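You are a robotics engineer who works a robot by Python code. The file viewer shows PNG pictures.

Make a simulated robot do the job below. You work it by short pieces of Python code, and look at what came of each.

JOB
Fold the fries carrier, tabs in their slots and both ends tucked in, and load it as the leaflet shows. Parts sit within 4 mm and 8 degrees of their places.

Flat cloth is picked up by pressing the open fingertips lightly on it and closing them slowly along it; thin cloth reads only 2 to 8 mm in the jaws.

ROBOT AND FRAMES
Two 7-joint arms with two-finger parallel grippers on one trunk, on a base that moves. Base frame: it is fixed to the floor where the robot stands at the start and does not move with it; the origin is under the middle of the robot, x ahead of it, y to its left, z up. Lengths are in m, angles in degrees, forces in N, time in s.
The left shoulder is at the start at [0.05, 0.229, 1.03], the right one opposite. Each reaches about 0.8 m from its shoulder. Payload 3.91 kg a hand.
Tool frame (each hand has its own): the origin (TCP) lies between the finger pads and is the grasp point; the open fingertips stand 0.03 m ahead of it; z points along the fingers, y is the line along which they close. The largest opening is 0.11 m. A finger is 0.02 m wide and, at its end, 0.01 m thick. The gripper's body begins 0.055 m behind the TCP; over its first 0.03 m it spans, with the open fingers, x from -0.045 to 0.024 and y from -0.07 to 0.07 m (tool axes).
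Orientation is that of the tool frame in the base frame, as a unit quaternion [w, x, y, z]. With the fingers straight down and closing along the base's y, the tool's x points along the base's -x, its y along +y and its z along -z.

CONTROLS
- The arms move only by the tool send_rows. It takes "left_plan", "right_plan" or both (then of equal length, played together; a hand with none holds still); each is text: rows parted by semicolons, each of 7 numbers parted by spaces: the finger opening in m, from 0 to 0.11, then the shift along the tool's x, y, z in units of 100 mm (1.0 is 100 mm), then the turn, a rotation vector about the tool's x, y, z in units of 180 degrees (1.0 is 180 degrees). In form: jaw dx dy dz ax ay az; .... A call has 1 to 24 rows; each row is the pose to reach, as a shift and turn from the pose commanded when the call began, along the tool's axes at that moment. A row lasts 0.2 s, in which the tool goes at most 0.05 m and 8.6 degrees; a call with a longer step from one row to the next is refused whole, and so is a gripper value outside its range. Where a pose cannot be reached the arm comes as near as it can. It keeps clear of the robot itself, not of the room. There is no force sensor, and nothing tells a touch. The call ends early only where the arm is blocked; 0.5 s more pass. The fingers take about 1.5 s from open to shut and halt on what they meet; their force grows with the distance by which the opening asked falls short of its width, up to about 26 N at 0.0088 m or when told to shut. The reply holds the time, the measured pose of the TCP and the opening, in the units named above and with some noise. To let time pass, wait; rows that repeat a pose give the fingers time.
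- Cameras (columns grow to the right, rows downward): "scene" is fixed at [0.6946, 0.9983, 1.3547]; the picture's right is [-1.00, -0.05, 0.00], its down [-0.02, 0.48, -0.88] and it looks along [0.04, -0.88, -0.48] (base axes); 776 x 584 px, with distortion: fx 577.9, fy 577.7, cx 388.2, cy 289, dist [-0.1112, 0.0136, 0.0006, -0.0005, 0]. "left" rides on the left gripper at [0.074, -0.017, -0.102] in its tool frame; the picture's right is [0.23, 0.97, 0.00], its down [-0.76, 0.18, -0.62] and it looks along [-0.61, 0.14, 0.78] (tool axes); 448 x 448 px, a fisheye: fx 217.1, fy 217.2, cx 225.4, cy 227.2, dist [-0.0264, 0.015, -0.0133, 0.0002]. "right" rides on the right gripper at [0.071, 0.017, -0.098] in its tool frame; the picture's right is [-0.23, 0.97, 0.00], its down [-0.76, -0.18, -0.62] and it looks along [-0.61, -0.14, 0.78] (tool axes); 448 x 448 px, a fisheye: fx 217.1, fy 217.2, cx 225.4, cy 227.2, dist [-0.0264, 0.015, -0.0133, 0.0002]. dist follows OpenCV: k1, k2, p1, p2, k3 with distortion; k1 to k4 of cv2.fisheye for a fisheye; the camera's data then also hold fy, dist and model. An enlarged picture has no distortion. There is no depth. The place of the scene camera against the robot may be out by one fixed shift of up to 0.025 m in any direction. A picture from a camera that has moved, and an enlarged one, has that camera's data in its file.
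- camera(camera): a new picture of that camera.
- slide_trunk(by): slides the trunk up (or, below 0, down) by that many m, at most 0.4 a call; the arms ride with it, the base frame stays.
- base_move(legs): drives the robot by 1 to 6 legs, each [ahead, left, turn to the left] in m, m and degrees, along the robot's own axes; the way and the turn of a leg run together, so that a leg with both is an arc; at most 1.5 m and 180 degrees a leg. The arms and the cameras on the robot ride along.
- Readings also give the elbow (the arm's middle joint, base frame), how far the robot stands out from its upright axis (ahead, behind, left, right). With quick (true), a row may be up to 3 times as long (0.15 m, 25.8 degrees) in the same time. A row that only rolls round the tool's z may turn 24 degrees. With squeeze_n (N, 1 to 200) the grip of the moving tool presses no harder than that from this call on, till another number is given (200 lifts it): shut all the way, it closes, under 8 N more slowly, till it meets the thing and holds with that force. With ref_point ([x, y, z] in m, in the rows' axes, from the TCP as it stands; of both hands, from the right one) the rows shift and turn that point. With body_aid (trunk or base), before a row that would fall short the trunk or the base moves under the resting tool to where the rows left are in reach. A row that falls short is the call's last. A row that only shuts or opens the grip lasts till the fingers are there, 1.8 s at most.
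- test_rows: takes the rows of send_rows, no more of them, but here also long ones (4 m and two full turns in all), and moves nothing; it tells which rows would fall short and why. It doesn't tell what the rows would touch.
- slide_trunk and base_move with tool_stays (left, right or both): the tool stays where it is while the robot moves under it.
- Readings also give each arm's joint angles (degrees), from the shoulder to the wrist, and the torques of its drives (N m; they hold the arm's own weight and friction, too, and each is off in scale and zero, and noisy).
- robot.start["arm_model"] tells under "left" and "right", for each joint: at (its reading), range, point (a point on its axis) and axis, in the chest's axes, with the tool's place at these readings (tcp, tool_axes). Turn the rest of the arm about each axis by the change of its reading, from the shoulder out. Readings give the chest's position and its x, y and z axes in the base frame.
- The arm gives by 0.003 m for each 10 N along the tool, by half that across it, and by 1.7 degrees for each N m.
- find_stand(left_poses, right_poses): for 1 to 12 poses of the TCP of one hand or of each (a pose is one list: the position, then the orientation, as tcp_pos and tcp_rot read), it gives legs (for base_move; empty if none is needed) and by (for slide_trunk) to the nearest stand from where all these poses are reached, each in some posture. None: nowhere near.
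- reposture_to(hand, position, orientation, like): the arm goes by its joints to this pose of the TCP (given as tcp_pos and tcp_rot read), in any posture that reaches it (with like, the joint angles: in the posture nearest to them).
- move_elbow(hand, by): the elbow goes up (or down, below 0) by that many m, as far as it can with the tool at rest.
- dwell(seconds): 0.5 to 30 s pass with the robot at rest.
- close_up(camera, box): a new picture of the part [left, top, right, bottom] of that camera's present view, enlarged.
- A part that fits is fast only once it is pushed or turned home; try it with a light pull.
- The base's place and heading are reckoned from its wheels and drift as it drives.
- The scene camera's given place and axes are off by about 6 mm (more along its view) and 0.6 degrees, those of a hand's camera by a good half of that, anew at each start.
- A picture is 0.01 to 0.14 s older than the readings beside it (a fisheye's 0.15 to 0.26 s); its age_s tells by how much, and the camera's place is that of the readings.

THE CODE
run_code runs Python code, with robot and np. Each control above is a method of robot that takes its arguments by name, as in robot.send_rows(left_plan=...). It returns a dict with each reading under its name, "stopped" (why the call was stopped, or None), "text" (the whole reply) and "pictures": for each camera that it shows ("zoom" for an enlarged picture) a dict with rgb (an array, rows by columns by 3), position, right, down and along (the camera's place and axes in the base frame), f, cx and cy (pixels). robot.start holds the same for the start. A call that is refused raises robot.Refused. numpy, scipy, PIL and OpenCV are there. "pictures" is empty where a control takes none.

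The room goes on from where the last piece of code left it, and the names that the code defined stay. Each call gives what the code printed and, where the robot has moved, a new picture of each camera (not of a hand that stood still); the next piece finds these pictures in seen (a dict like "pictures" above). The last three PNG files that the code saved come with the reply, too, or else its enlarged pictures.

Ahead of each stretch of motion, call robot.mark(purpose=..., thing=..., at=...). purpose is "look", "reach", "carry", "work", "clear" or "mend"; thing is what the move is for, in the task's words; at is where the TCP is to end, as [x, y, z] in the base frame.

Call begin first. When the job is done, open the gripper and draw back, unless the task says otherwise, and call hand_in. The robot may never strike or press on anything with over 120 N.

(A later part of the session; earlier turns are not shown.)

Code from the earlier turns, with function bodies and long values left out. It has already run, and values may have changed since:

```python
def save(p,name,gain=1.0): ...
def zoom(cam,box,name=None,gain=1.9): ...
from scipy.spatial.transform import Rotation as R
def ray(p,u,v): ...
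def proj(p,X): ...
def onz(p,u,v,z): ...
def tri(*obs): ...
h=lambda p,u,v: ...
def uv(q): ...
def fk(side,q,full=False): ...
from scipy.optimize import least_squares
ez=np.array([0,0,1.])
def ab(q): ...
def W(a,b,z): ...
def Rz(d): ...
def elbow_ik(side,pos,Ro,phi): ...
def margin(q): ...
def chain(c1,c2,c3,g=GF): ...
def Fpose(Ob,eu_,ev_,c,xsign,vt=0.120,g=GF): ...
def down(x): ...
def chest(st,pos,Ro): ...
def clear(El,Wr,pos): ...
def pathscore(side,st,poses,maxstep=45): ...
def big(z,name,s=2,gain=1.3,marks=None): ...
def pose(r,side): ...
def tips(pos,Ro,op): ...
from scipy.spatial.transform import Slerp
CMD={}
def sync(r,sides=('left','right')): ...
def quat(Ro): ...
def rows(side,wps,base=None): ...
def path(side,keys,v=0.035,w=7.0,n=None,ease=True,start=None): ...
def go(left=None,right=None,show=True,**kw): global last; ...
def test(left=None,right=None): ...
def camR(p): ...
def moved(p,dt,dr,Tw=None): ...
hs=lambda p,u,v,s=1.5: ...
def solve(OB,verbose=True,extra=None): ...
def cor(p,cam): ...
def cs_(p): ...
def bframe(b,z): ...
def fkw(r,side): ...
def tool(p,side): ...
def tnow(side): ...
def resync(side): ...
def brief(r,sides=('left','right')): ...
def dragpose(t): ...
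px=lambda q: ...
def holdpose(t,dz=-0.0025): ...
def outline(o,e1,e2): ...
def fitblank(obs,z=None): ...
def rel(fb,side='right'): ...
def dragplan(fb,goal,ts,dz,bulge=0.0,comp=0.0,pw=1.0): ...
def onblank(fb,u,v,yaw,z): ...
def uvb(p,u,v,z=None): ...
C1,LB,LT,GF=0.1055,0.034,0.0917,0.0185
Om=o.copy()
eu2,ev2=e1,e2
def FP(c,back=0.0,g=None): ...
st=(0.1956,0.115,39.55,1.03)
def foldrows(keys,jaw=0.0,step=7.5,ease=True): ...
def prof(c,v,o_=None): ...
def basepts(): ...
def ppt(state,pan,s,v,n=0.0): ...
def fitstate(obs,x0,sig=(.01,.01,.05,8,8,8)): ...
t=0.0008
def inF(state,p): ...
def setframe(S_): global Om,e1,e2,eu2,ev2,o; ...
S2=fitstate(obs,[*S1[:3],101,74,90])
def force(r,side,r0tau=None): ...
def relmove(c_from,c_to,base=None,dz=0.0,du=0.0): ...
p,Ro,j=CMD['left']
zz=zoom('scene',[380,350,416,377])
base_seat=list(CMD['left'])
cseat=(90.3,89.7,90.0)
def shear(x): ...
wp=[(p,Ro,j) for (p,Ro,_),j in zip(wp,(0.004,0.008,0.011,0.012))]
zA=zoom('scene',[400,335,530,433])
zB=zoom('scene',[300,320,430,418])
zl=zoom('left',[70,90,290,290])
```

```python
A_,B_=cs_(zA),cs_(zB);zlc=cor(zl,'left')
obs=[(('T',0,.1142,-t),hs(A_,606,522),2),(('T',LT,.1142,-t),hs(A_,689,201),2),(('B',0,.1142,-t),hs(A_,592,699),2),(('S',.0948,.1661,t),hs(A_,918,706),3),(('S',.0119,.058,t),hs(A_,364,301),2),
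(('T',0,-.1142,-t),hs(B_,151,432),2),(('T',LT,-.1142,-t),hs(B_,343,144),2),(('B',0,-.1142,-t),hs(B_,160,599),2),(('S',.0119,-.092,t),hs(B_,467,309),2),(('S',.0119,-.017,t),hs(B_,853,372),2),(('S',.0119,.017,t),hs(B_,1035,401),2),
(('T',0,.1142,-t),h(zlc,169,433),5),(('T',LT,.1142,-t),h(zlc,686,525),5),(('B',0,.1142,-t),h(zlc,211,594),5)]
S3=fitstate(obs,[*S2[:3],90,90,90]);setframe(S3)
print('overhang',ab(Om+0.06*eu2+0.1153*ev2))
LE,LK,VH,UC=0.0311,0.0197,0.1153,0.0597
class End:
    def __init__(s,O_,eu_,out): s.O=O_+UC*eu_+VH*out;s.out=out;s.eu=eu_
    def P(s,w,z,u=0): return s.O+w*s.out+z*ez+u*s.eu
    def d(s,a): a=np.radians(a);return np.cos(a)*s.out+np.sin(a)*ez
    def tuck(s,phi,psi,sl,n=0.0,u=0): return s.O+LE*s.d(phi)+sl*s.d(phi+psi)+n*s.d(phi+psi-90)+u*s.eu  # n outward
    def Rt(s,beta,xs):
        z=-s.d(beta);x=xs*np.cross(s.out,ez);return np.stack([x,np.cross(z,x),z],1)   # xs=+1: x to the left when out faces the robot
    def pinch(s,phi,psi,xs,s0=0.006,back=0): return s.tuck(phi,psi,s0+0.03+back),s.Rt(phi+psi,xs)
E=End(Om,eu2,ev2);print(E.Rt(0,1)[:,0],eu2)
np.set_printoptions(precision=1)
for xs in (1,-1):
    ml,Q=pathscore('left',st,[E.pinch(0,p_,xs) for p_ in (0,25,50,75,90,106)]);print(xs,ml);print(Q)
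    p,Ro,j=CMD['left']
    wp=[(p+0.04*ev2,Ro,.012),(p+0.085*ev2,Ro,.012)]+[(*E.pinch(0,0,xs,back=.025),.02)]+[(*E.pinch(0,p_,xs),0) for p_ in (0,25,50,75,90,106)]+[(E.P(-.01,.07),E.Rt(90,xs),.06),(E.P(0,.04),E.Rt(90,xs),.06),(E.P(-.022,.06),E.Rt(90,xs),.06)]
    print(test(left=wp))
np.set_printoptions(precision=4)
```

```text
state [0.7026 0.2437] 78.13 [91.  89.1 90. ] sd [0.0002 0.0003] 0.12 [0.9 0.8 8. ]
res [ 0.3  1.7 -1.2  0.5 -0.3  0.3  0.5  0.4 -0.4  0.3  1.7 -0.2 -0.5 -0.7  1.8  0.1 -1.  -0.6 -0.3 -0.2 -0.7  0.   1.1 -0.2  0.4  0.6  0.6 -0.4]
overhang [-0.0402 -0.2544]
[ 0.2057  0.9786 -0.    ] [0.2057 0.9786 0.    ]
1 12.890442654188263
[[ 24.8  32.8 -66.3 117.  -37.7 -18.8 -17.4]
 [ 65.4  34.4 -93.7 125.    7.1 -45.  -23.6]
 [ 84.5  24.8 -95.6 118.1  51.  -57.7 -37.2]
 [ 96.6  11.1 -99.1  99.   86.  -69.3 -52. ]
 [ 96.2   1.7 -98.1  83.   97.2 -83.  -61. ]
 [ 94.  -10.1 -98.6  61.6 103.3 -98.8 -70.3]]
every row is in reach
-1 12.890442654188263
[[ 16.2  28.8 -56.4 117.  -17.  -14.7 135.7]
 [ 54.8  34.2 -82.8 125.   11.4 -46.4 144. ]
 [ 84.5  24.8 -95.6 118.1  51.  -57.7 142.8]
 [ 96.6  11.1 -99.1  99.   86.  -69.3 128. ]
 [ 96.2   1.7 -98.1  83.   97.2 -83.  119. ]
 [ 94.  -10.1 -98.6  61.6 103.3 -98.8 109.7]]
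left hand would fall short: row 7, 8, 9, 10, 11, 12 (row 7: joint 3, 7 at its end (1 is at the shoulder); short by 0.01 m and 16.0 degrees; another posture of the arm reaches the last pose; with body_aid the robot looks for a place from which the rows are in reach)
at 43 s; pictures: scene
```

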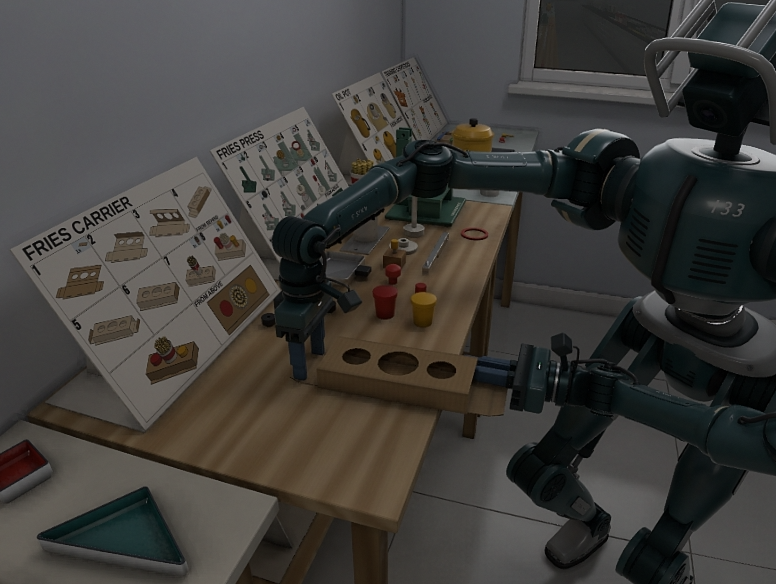

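```python
p,Ro,j=CMD['left'];pg,Rg=E.pinch(0,0,1,s0=0.0065)
sl=Slerp([0,1],R.from_matrix([Ro,Rg]))
robot.mark(purpose='reach',thing='near tuck flap of the fries carrier',at=pg.round(3).tolist())
keys=[(p+0.030*ev2,Ro,0.012),(p+0.070*ev2+0.008*ez+0.008*eu2,sl(0.18).as_matrix(),0.014),(p+0.088*ev2+0.002*ez+0.028*eu2,sl(0.55).as_matrix(),0.018),(pg+0.021*ev2,sl(0.95).as_matrix(),0.02),(pg,Rg,0.02)]
wp=path('left',keys,v=0.016,w=8)
for q,Rq,jq in wp:
    pts_=np.array([q+Rq@np.array([x,s_*(jq/2+tk),zz_]) for x in(-.011,.011) for s_ in(-1,1) for tk,zz_ in((0,.03),(.01,.03),(.014,.005),(.014,-.05))]);d=pts_-Om
    over=(d@ev2<0.169);print(f"tip v {1000*(d@ev2).min():.0f}  min z over flap {1000*d[over,2].min() if over.any() else 99:.0f}",end=' | ')
print(len(wp))
```

```text
tip v 95  min z over flap 7 | tip v 107  min z over flap 7 | tip v 124  min z over flap 6 | tip v 142  min z over flap 8 | tip v 157  min z over flap 11 | tip v 164  min z over flap 9 | tip v 170  min z over flap 99 | tip v 174  min z over flap 99 | tip v 177  min z over flap 99 | tip v 178  min z over flap 99 | tip v 178  min z over flap 99 | tip v 178  min z over flap 99 | tip v 176  min z over flap 99 | tip v 173  min z over flap 99 | tip v 160  min z over flap -20 | tip v 153  min z over flap -20 | 16
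at 43 s; pictures: none, as the robot has not moved
```

```python
r=go(left=wp)
def endpts(E,phi,psi):
    return [E.P(0,0,u) for u in(-.0428,.0428)]+[E.tuck(phi,psi,0,0,u) for u in(-.0428,.0428)]+[E.tuck(phi,psi,LK,0,u) for u in(-.0348,.0348)]+[E.P(-.0011,.0348,u) for u in(-.0466,.0466)]
zl=zoom('left',[150,100,310,260]);big(cor(zl,'left'),'a.png',2,1.8,endpts(E,0,0))
zA=zoom('scene',[430,335,560,433]);big(cs_(zA),'b.png',1.5,2.4,endpts(E,0,0))
```

```text
t 46.9 stopped None
left pos [0.5365 0.3383 0.8003] err mm [ 0.6 -1.4 -0.2] (read [-0.  -1.8  0.7] ) rot err [ 0.18 -0.2   0.27] open 0.02 
   q [52.3, 36.2, -97.2, 117.1, -55.4, -37.0, 17.4] tau [11.52, -0.18, 7.71, 4.91, -0.64, -0.26, -0.25]
at 47 s; pictures: scene, left, a.png, b.png
```

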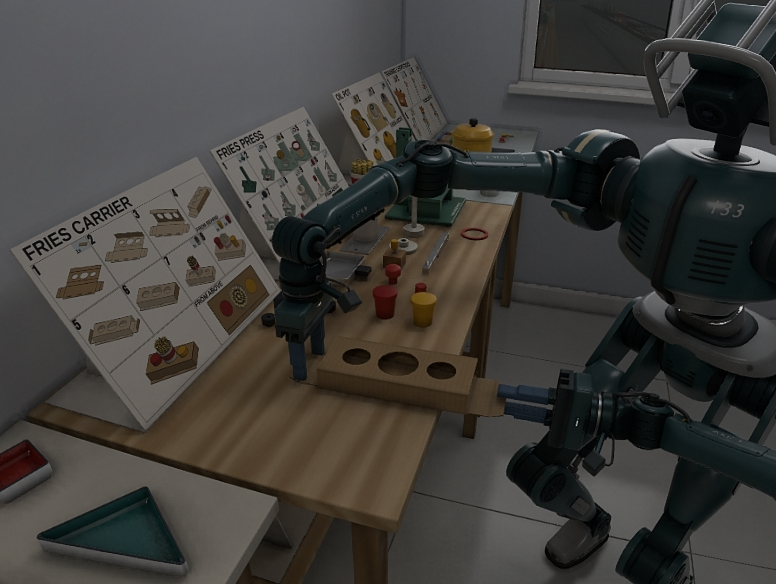

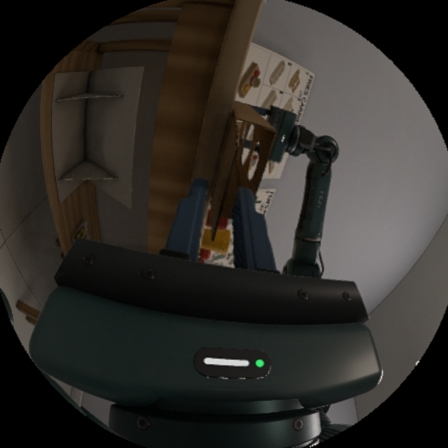

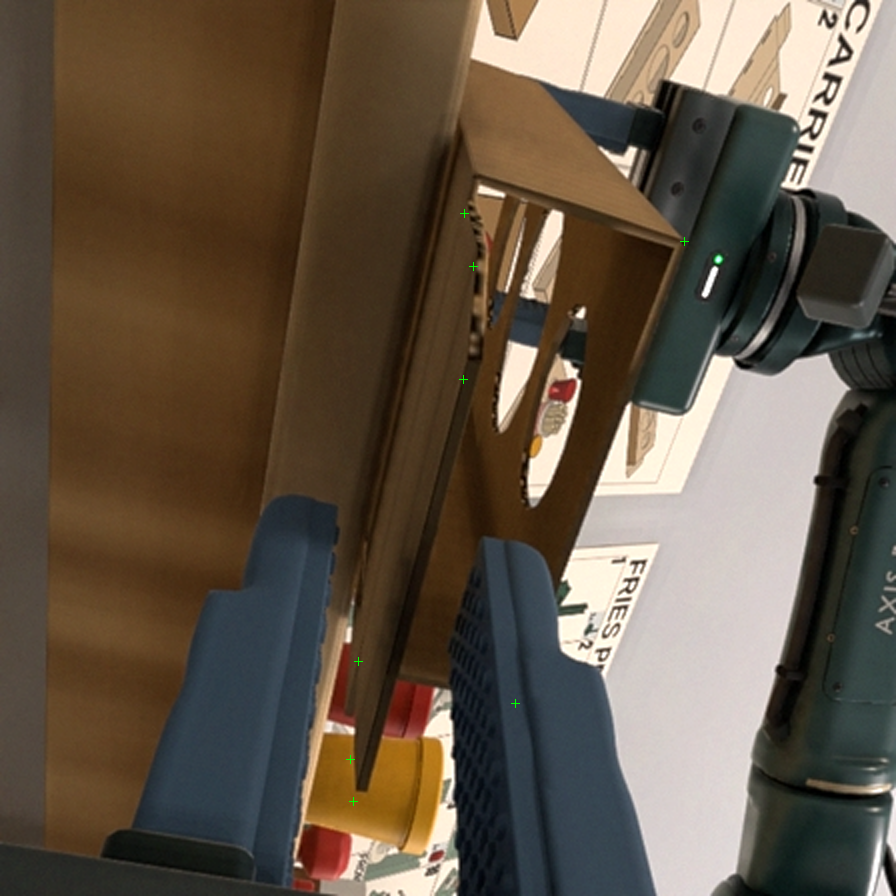

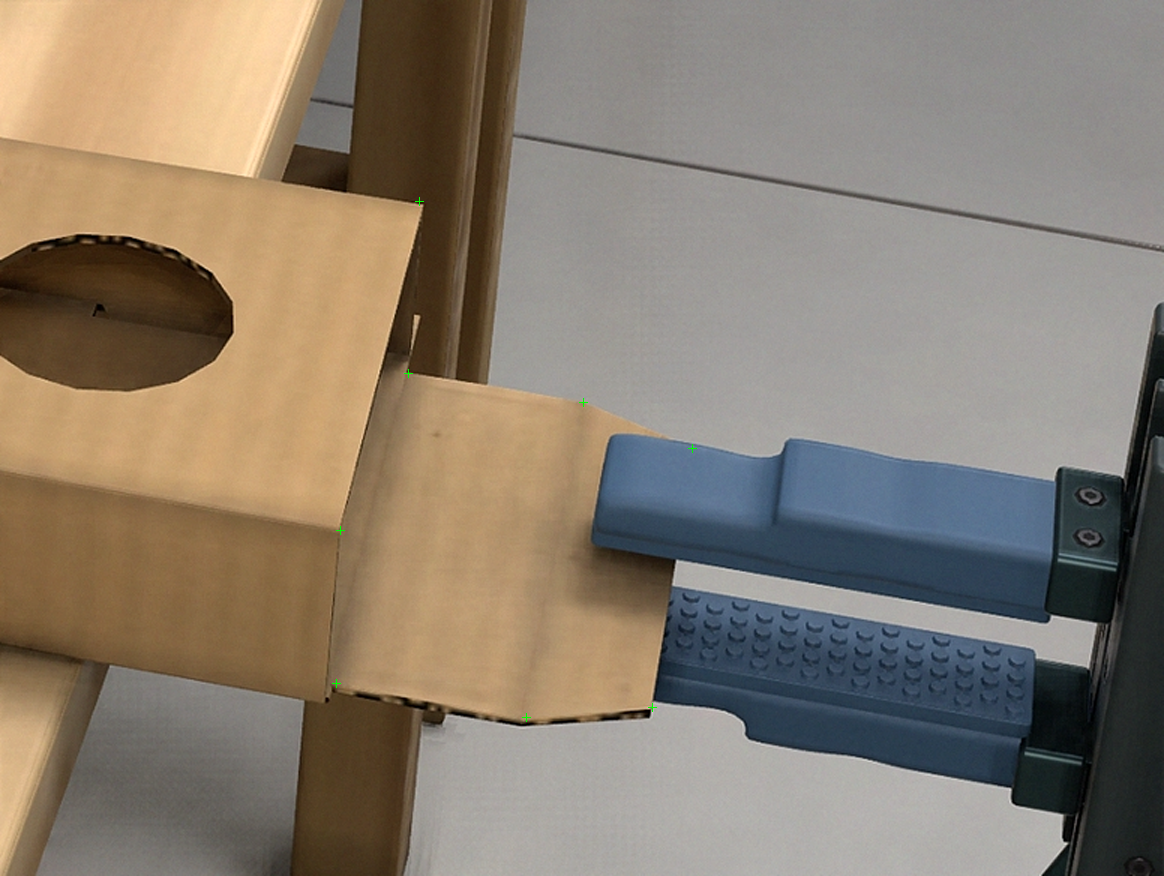

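```python
def tuckfold(E,xs,s0=0.0065,top=106):
    a=np.r_[0,np.cumsum([3.5]+[8.2]*11+[7,3.5])];a=a*top/a[-1]
    wp=[(*E.pinch(0,0,xs,s0),0.0)]+[(*E.pinch(min(3,p_*0.1)*(1-p_/top),p_,xs,s0),0.0) for p_ in a[1:]]
    return wp
wp=tuckfold(E,1)
robot.mark(purpose='work',thing='fold the near tuck flap',at=wp[-1][0].round(3).tolist())
r=go(left=wp)
zl=zoom('left',[130,100,330,280]);big(cor(zl,'left'),'a.png',2,1.8,endpts(E,0,106))
zA=zoom('scene',[400,300,560,433]);big(cs_(zA),'b.png',1.5,2.4,endpts(E,0,106))
```

```text
Traceback (most recent call last):
  File "code59", line 8, in <module>
    r=go(left=wp)
  File "code17", line 46, in go
    r=robot.send_rows(**{s+'_plan':rows(s,w[i:i+sz]) for s,w in W_.items()},**kw)
Refused: row 3 steps farther than a row can; nothing moved
at 47 s; pictures: scene
```

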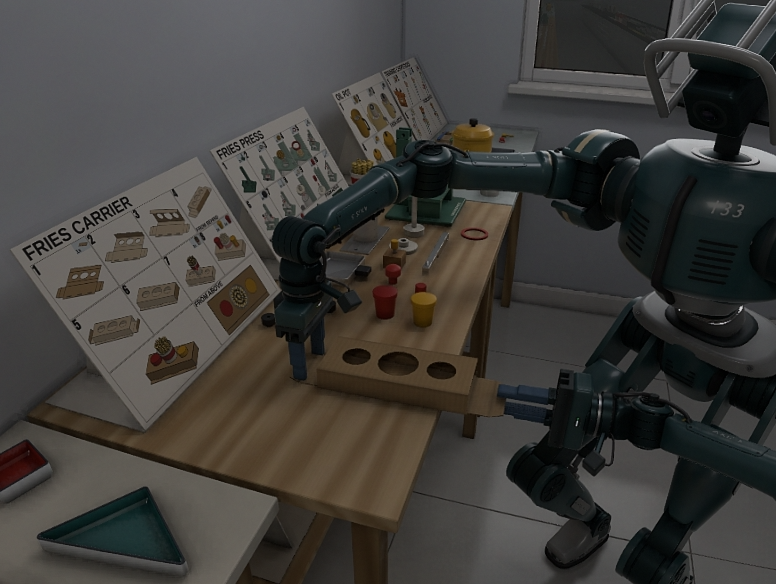

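```python
def tuckfold(E,xs,s0=0.0065,top=106):
    a=np.r_[0,np.cumsum([3.5]+[8.0]*12+[3.5])];a=a*top/a[-1]
    return [(*E.pinch(0,p_,xs,s0),0.0) for p_ in a]
wp=tuckfold(E,1)
r=go(left=wp)
zl=zoom('left',[130,100,330,280]);big(cor(zl,'left'),'a.png',2,1.8,endpts(E,0,106))
zA=zoom('scene',[400,300,560,433]);big(cs_(zA),'b.png',1.5,2.4,endpts(E,0,106))
```

```text
t 50.7 stopped None
left pos [0.581  0.3283 0.8351] err mm [-0.5 -1.8 -0.4] (read [-1.5 -0.9  1.2] ) rot err [-0.14  0.6  -0.3 ] open 0.0007 
   q [103.4, -13.2, -113.4, 60.9, 120.0, -90.3, -74.6] tau [18.58, 1.55, 7.59, -3.71, -0.06, 0.6, -0.14]
at 51 s; pictures: scene, left, a.png, b.png
```

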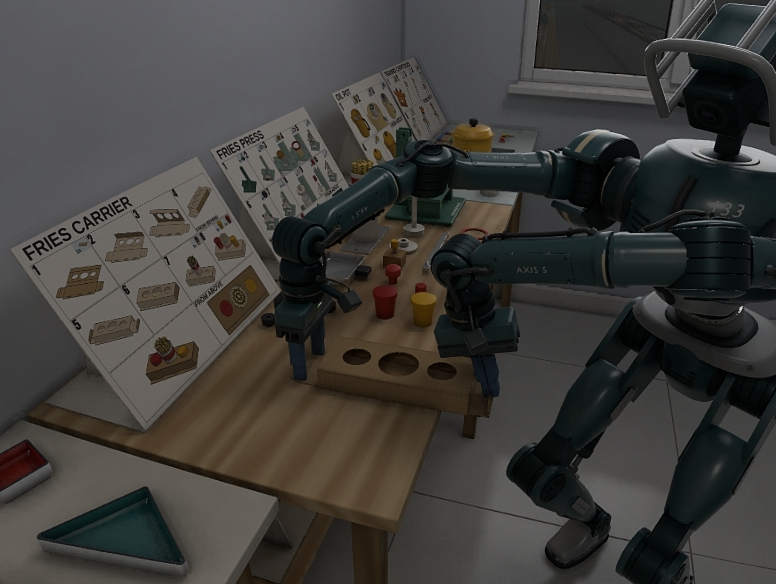

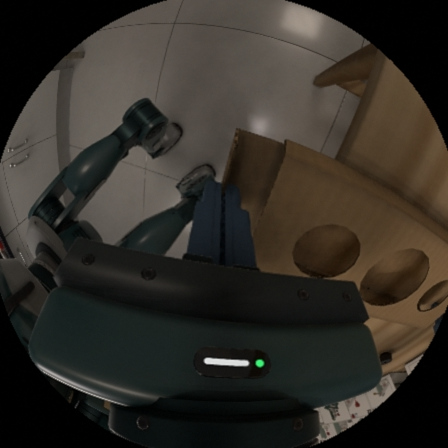

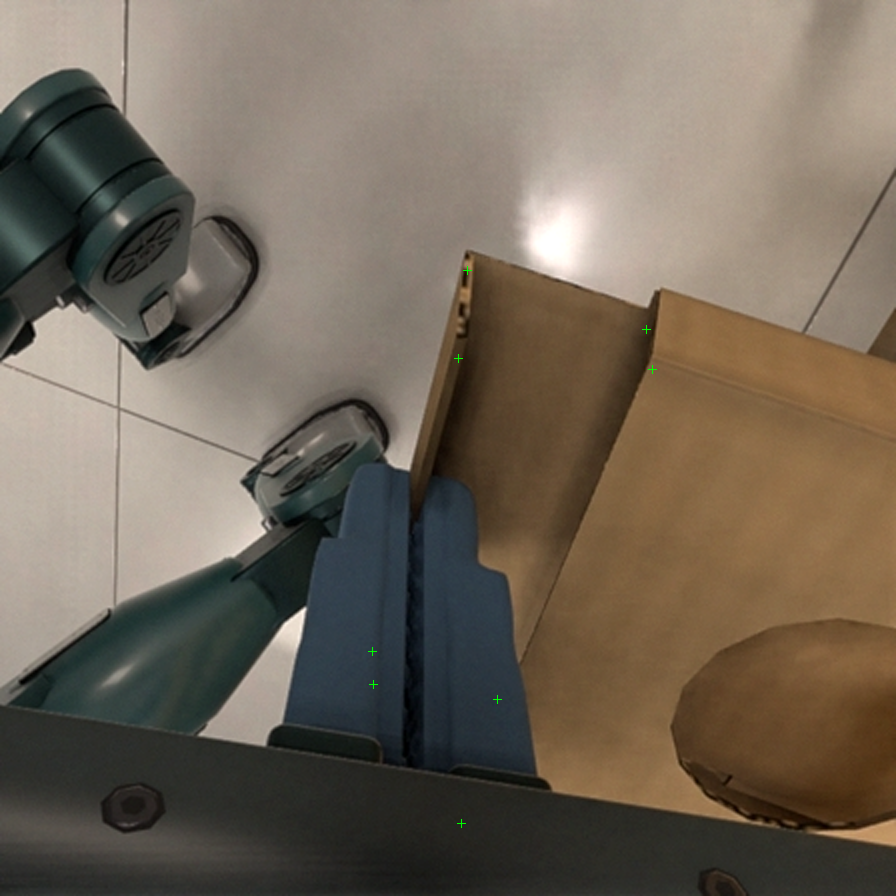

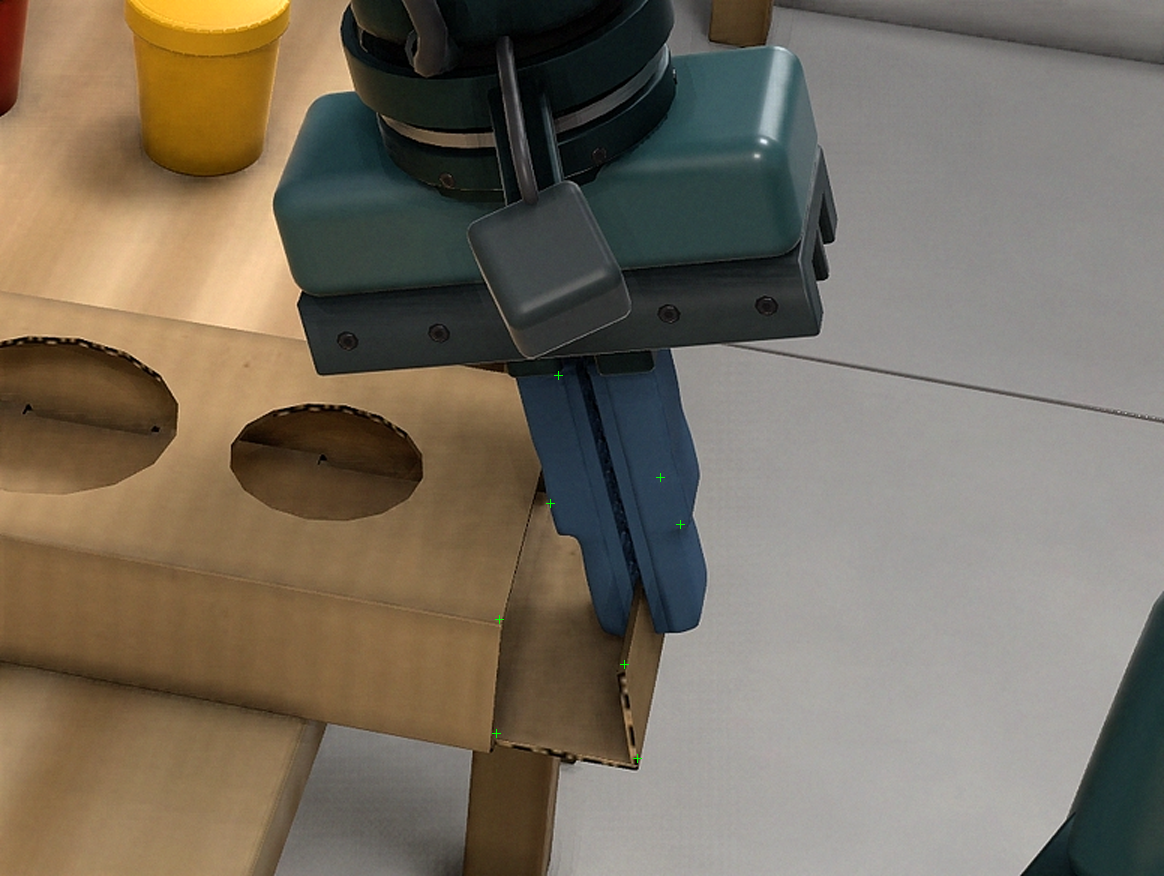

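```python
zB=zoom('scene',[300,320,430,418]);A_,B_=cs_(zA),cs_(zB);zlc=cor(zl,'left')
obs=[(('T',0,.1142,-t),hs(A_,501,625),2),(('B',0,.1142,-t),hs(A_,491,752),2),(('S',.0119,.058,t),hs(A_,322,454),2),(('S',.0119,-.017,t),hs(A_,28,404),2),
(('T',0,-.1142,-t),hs(B_,151,432),4),(('B',0,-.1142,-t),hs(B_,160,599),4),
(('T',0,.1142,-t),h(zlc,653,356),8),(('B',0,.1142,-t),h(zlc,660,290),8)]
S4=fitstate(obs,[*S3[:3],90,90,90],sig=(.01,.01,.05,.5,.5,.5));setframe(S4);E0=E;E=End(Om,eu2,ev2);print((E.O-E0.O)@eu2,(E.O-E0.O)@ev2)
def padpose(E,w,z,d,xs=1,u=0): return (E.P(w-d/2,z+0.03,u),E.Rt(90,xs),d)
def toHover(E,xs=1,s0=0.0065):
    a=E.pinch(0,98,xs,s0);b=E.pinch(0,91,xs,s0,back=0.008)
    return [(*a,0.005),(*b,0.013),padpose(E,0.040,0.031,0.022,xs),padpose(E,0.040,0.042,0.036,xs),padpose(E,0.037,0.044,0.050,xs),padpose(E,0.035,0.042,0.065,xs),padpose(E,0.034,0.040,0.065,xs)]
wp=toHover(E)
robot.mark(purpose='reach',thing='near end flap of the fries carrier',at=padpose(E,0.034,0.008,0.065)[0].round(3).tolist())
r=go(left=wp)
zl=zoom('left',[130,100,330,280]);big(cor(zl,'left'),'a.png',2,1.8,endpts(E,0,90))
zA=zoom('scene',[400,300,560,433]);big(cs_(zA),'b.png',1.5,2.4,endpts(E,0,90)+tips(*CMD['left']))
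```

```text
state [0.7018 0.2454] 77.69 [90. 90. 90.] sd [0.0004 0.0005] 0.24 [0.5 0.5 0.5]
res [-0.4 -0.2 -0.8 -0.5  0.3  0.2 -0.   0.2  0.7  0.7  1.   0.5  0.1 -0.1  0.4  0.1]
0.002455265153961653 0.000727006075265654
t 52.5 stopped None
left pos [0.593  0.3311 0.8693] err mm [-7.4  2.4 -1.2] (read [-6.6  2.8  0. ] ) rot err [0.4  1.44 0.22] open 0.0612 
   q [109.7, -5.4, -110.6, 73.6, 116.6, -77.0, -69.7] tau [18.56, -0.82, 12.81, -9.05, -1.42, 4.06, -0.19]
at 53 s; pictures: scene, right, left, a.png, b.png
```

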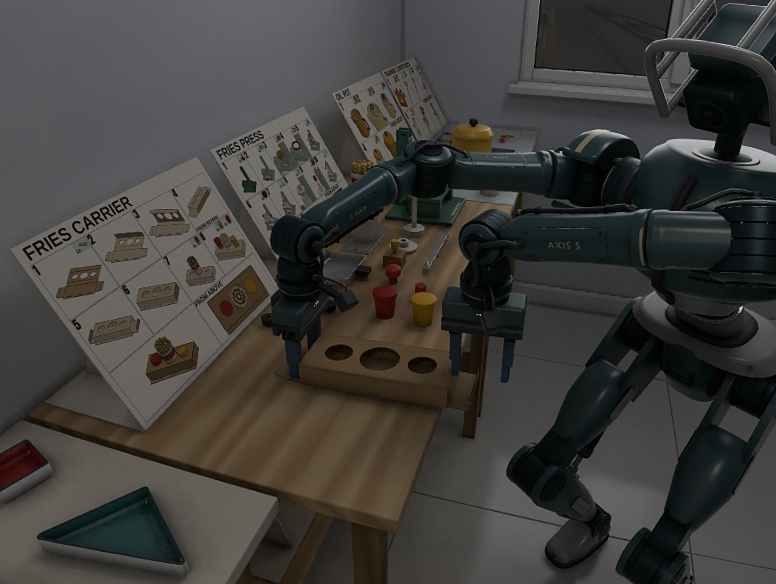

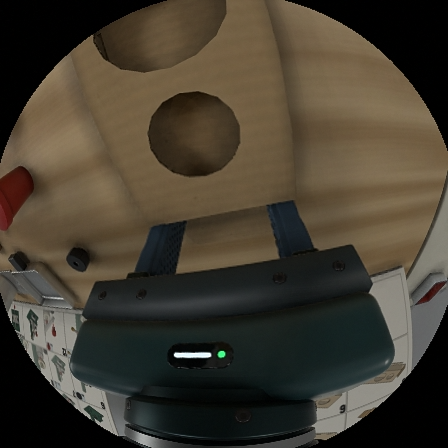

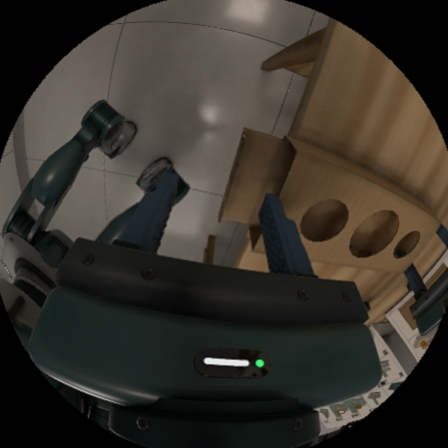

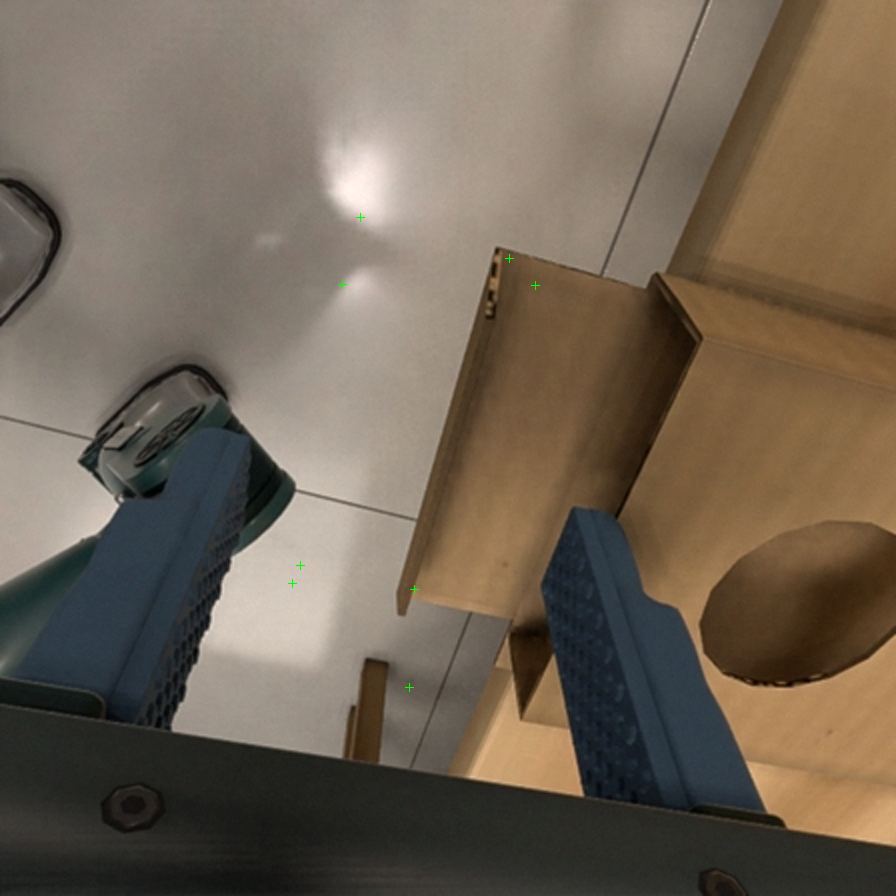

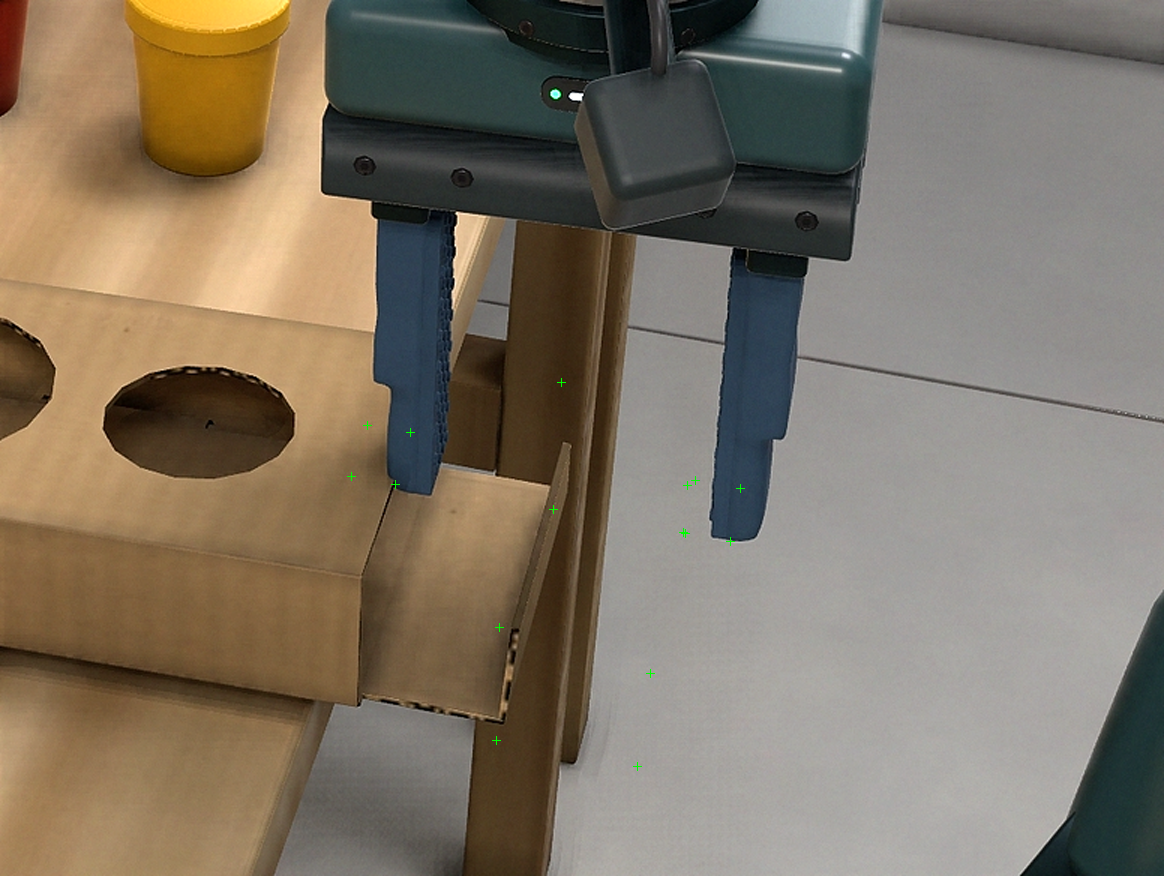

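```python
p,Ro,j=CMD['left']
robot.mark(purpose='mend',thing='unload the fries carrier',at=(p+0.016*ev2).round(3).tolist())
r=go(left=[(p+0.004*ev2-0.002*ez,Ro,j),(p+0.011*ev2-0.003*ez,Ro,j),(p+0.016*ev2,Ro,j),(p+0.016*ev2+0.004*ez,Ro,j)]);brief(r,('right',))
zl=zoom('left',[170,100,370,280]);big(zl,'a.png',2,1.8)
zA=zoom('scene',[380,325,510,423]);big(zA,'b.png',1.5,2.4)
zB=zoom('scene',[260,310,390,408]);big(zB,'c.png',1.5,2.4)
```

```text
t 54.2 stopped None
left pos [0.5842 0.3315 0.8742] err mm [-0.6 -0.5 -0.3] (read [ 0.3  0.  -0.1] ) rot err [-0.19 -0.04  0.01] open 0.0652 
   q [110.8, -2.5, -109.9, 78.6, 115.5, -75.0, -67.7] tau [16.75, 3.61, 7.91, -4.48, -0.06, 0.02, -0.21]
t 54.2 stopped None
right pos [0.8616 0.2698 0.831 ] err mm [ 1.  -0.6  7.8] (read [1.8 0.3 8.8] ) rot err [-0.1  -0.36 -0.05] open 0.0595 
   q [96.6, 32.1, -107.5, 51.7, -77.3, 82.5, -108.8] tau [6.61, -3.38, 2.49, 0.62, 1.37, -0.34, 0.07]
at 54 s; pictures: scene, right, left, a.png, b.png, c.png
```

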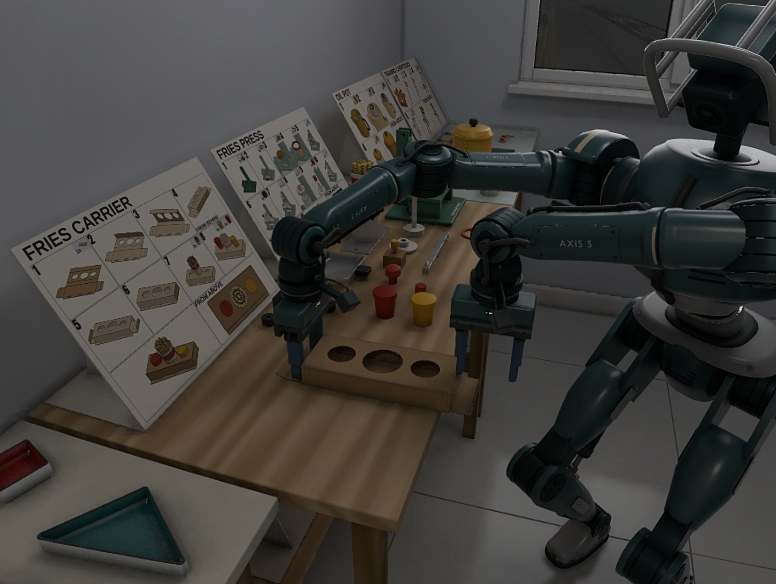

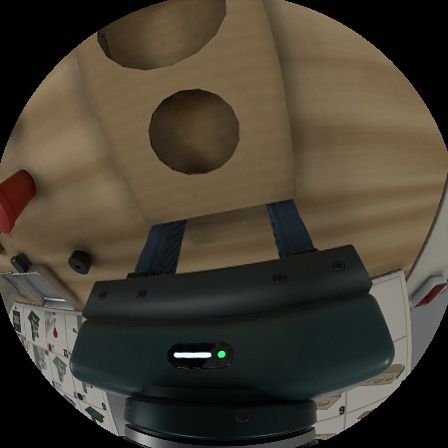

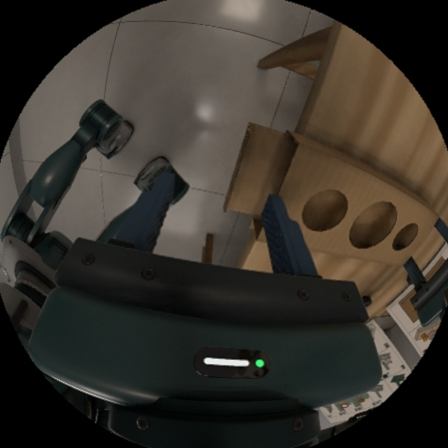

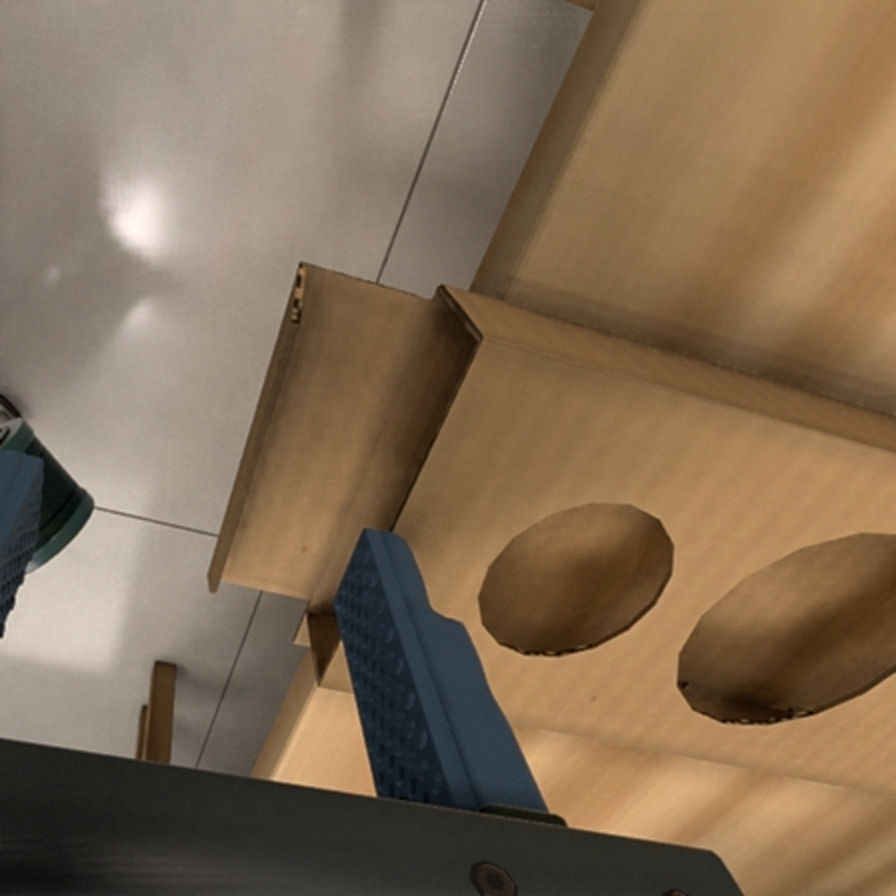

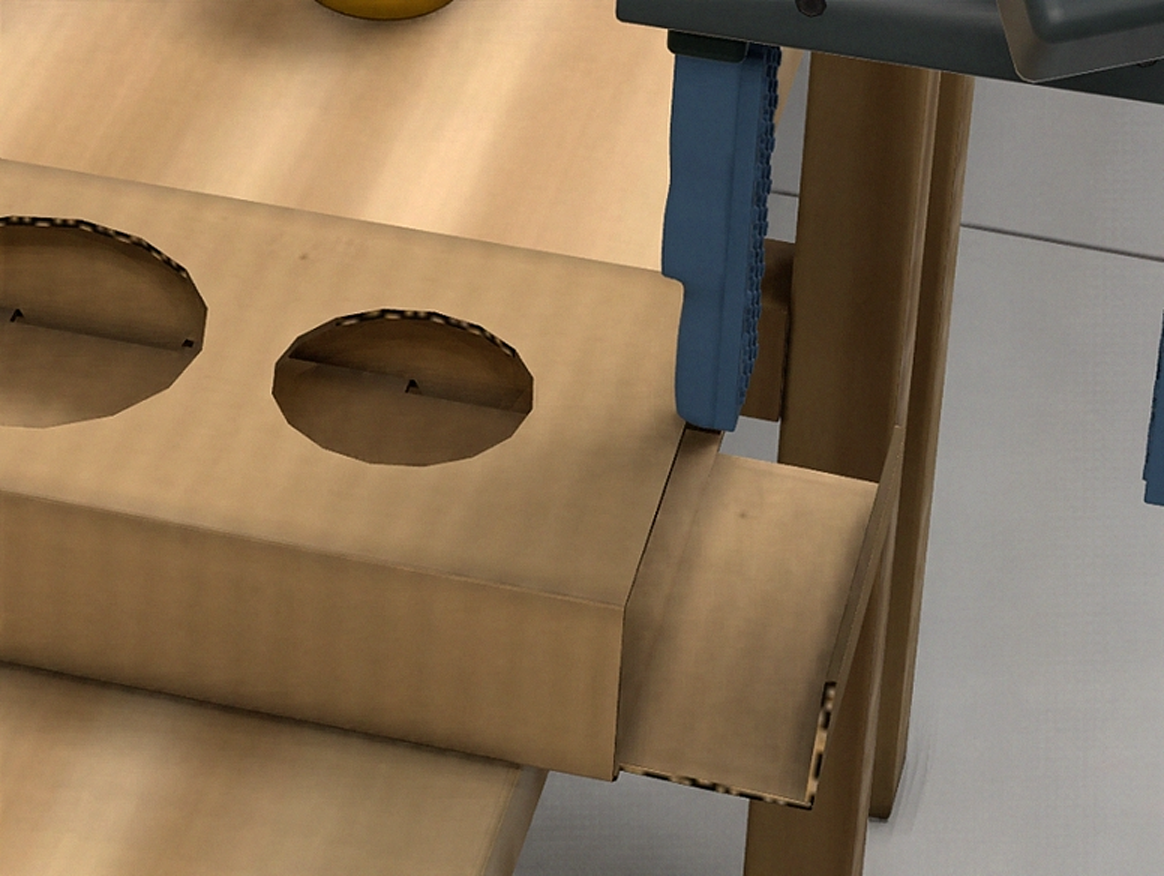

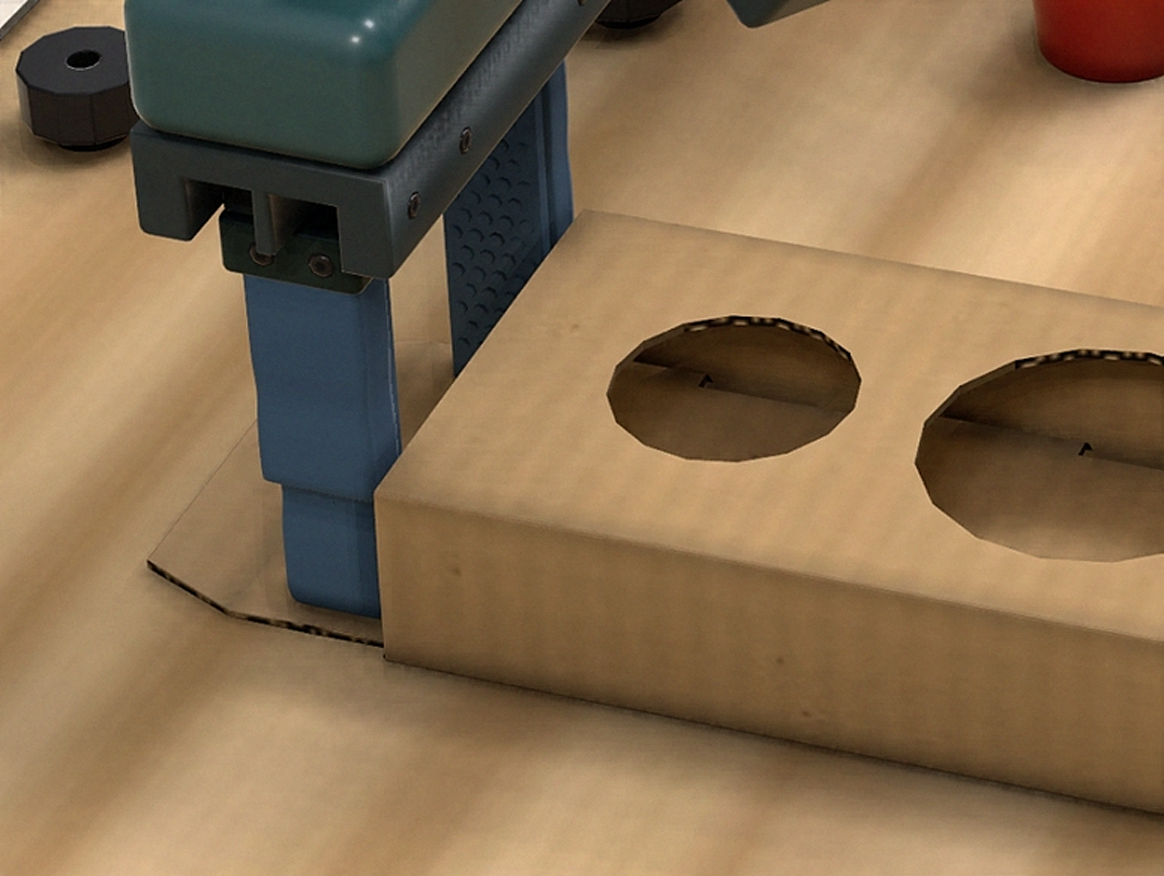

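```python
A_,B_=cs_(zA),cs_(zB);zlc=cor(zl,'left')
obs=[(('T',0,.1142,-t),hs(A_,623,604),2),(('B',0,.1142,-t),hs(A_,613,780),2),(('S',.0119,.058,t),hs(A_,412,380),2),(('S',.0119,-.017,t),hs(A_,17,310),2),(('S',.017,.1153,t),hs(A_,718,454),2),
(('T',0,-.1142,-t),hs(B_,374,492),2),(('B',0,-.1142,-t),hs(B_,385,659),2),(('T',LT,-.1142,-t),hs(B_,581,210),2),(('S',.0119,-.092,t),hs(B_,707,374),2),
(('T',0,.1142,-t),h(zlc,483,339),6),(('B',0,.1142,-t),h(zlc,441,285),6),(('T',LT,.1142,-t),h(zlc,320,686),6)]
S5=fitstate(obs,[S4[0]+.022,S4[1]-.005,S4[2],90,90,90],sig=(.02,.02,.05,2,2,2));setframe(S5);E=End(Om,eu2,ev2);print((E.O-E0.O)@eu2,(E.O-E0.O)@ev2,ab(E.O))
def fitend(E,obs,x0):
    def f(x): return np.concatenate([(proj(p,E.tuck(x[0],x[1],*pt))[0]-(u,v))/sg for pt,(p,u,v),sg in obs])
    s=least_squares(f,x0);sd=np.sqrt(np.diag(np.linalg.inv(s.jac.T@s.jac)));x=s.x
    tip=E.tuck(*x,LK,t)-E.O;print('phi,psi',x.round(1),'+-',sd.round(1),'res',s.fun.round(1),'tip w,z',round(1000*tip@E.out,1),round(1000*tip[2],1));return x
fitend(E,[((0,0,.0428),hs(A_,810,803),2),((LK,0,.0348),hs(A_,830,683),2),((LK,0,-.0348),hs(A_,900,425),2),((0,0,.0428),h(zlc,302,263),6),((LK,0,.0348),h(zlc,295,321),6),((LK,0,-.0348),h(zlc,212,590),6)],[0,90])
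pL,RL=tool(zl,'left');d=pL-E.O;print('hand w,z,u',d@E.out,d[2],d@eu2)
```

```text
state [0.7256 0.2406] 76.86 [90.7 89.6 90. ] sd [0.0002 0.0003] 0.12 [0.8 0.8 2. ]
res [ 0.2  1.  -0.6 -0.1 -0.3  0.1 -0.3 -0.2  0.2 -0.3  0.7  0.1  1.  -0.1  0.2  0.1 -1.   0.1  0.4  0.4  0.3  0.6  0.3  0.2]
0.004781151437774861 -0.024328465541041087 [-0.016  -0.2496]
phi,psi [-0.6 88.8] +- [0.7 1.3] res [ 0.4  0.6  0.7 -1.  -0.5  0.7  0.1  0.6  0.2  0.9  0.3  0.6] tip w,z 32.5 19.3
hand w,z,u 0.04303495387435608 0.07367826348834494 -0.0032417192580636027
at 54 s; pictures: none, as the robot has not moved
```

```python
D1=0.068;SC=0.008
def steer(E,phi,psi,d,xs=1,sc=SC):
    q=E.tuck(phi,psi,sc,t)-E.O;return padpose(E,q@E.out,q[2],d,xs)
robot.mark(purpose='reach',thing='near end flap of the fries carrier',at=padpose(E,0.035,0.008,D1)[0].round(3).tolist())
wp=[padpose(E,w,z_,D1) for w,z_ in ((0.066,0.044),(0.050,0.044),(0.038,0.044),(0.035,0.042),(0.035,0.037),(0.035,0.031))]
r=go(left=wp)
ez_=np.mean([tool(r['pictures']['left'],'left')[0][2],pose(r,'left')[0][2]])-CMD['left'][0][2]
if ez_<0.002:
    robot.mark(purpose='work',thing='tuck in the near end',at=steer(E,45,106,D1)[0].round(3).tolist())
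    wp=[padpose(E,0.035,z_,D1) for z_ in (0.024,0.014,0.008)]+[padpose(E,0.033,0.008,D1)]+[steer(E,a,b,D1) for a,b in ((3,93),(10,97),(20,101),(30,103),(39,104),(45,106))]
    r=go(left=wp)
    zl=zoom('left',[130,100,300,260]);big(cor(zl,'left'),'a.png',2,1.8,endpts(E,45,106))
    zA=zoom('scene',[380,325,510,423]);big(cs_(zA),'b.png',1.5,2.4,endpts(E,45,106))
```

```text
t 55.9 stopped None
left pos [0.6263 0.3247 0.8606] err mm [ 0.4 -0.4 -0.9] (read [ 0.  -0.   1.2] ) rot err [-0.15 -0.23  0.11] open 0.0681 
   q [106.6, -10.2, -110.6, 64.3, 115.7, -76.8, -74.0] tau [17.67, 2.58, 7.49, -4.57, -0.12, 0.03, -0.17]
Traceback (most recent call last):
  File "code64", line 8, in <module>
    ez_=np.mean([tool(r['pictures']['left'],'left')[0][2],pose(r,'left')[0][2]])-CMD['left'][0][2]
                      ~~~~~~~~~~~~~^^^^^^^^
KeyError: 'left'
at 56 s; pictures: scene, left
```

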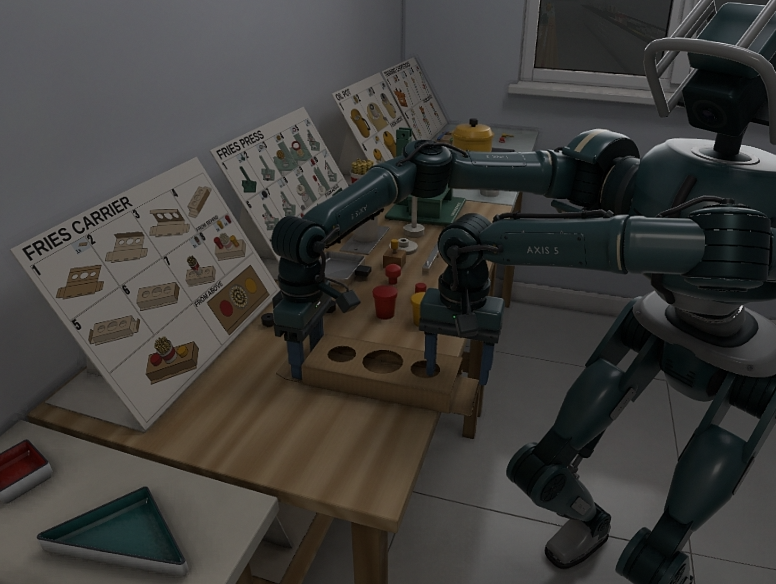

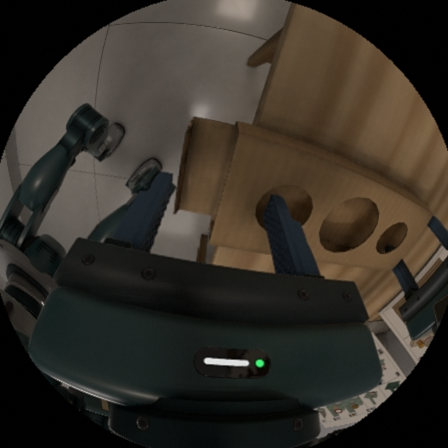

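```python
robot.mark(purpose='work',thing='tuck in the near end',at=steer(E,45,106,D1)[0].round(3).tolist())
wp=[padpose(E,0.035,z_,D1) for z_ in (0.024,0.014,0.008)]+[padpose(E,0.033,0.008,D1)]+[steer(E,a,b,D1) for a,b in ((3,93),(10,97),(20,101),(30,103),(39,104),(45,106))]
r=go(left=wp)
zl=zoom('left',[130,100,300,260]);big(cor(zl,'left'),'a.png',2,1.8,endpts(E,45,106))
zA=zoom('scene',[400,345,510,428]);big(cs_(zA),'b.png',1.5,2.8,endpts(E,45,106))
```

```text
t 58.2 stopped None
left pos [0.6461 0.3207 0.8564] err mm [ 1.2  0.  -0.7] (read [0.6 0.7 0.2] ) rot err [-0.04 -0.16  0.16] open 0.0681 
   q [105.1, -14.4, -111.5, 56.3, 116.8, -78.1, -77.5] tau [18.68, 3.33, 6.53, -3.82, -0.01, 0.1, -0.21]
at 58 s; pictures: scene, left, a.png, b.png
```

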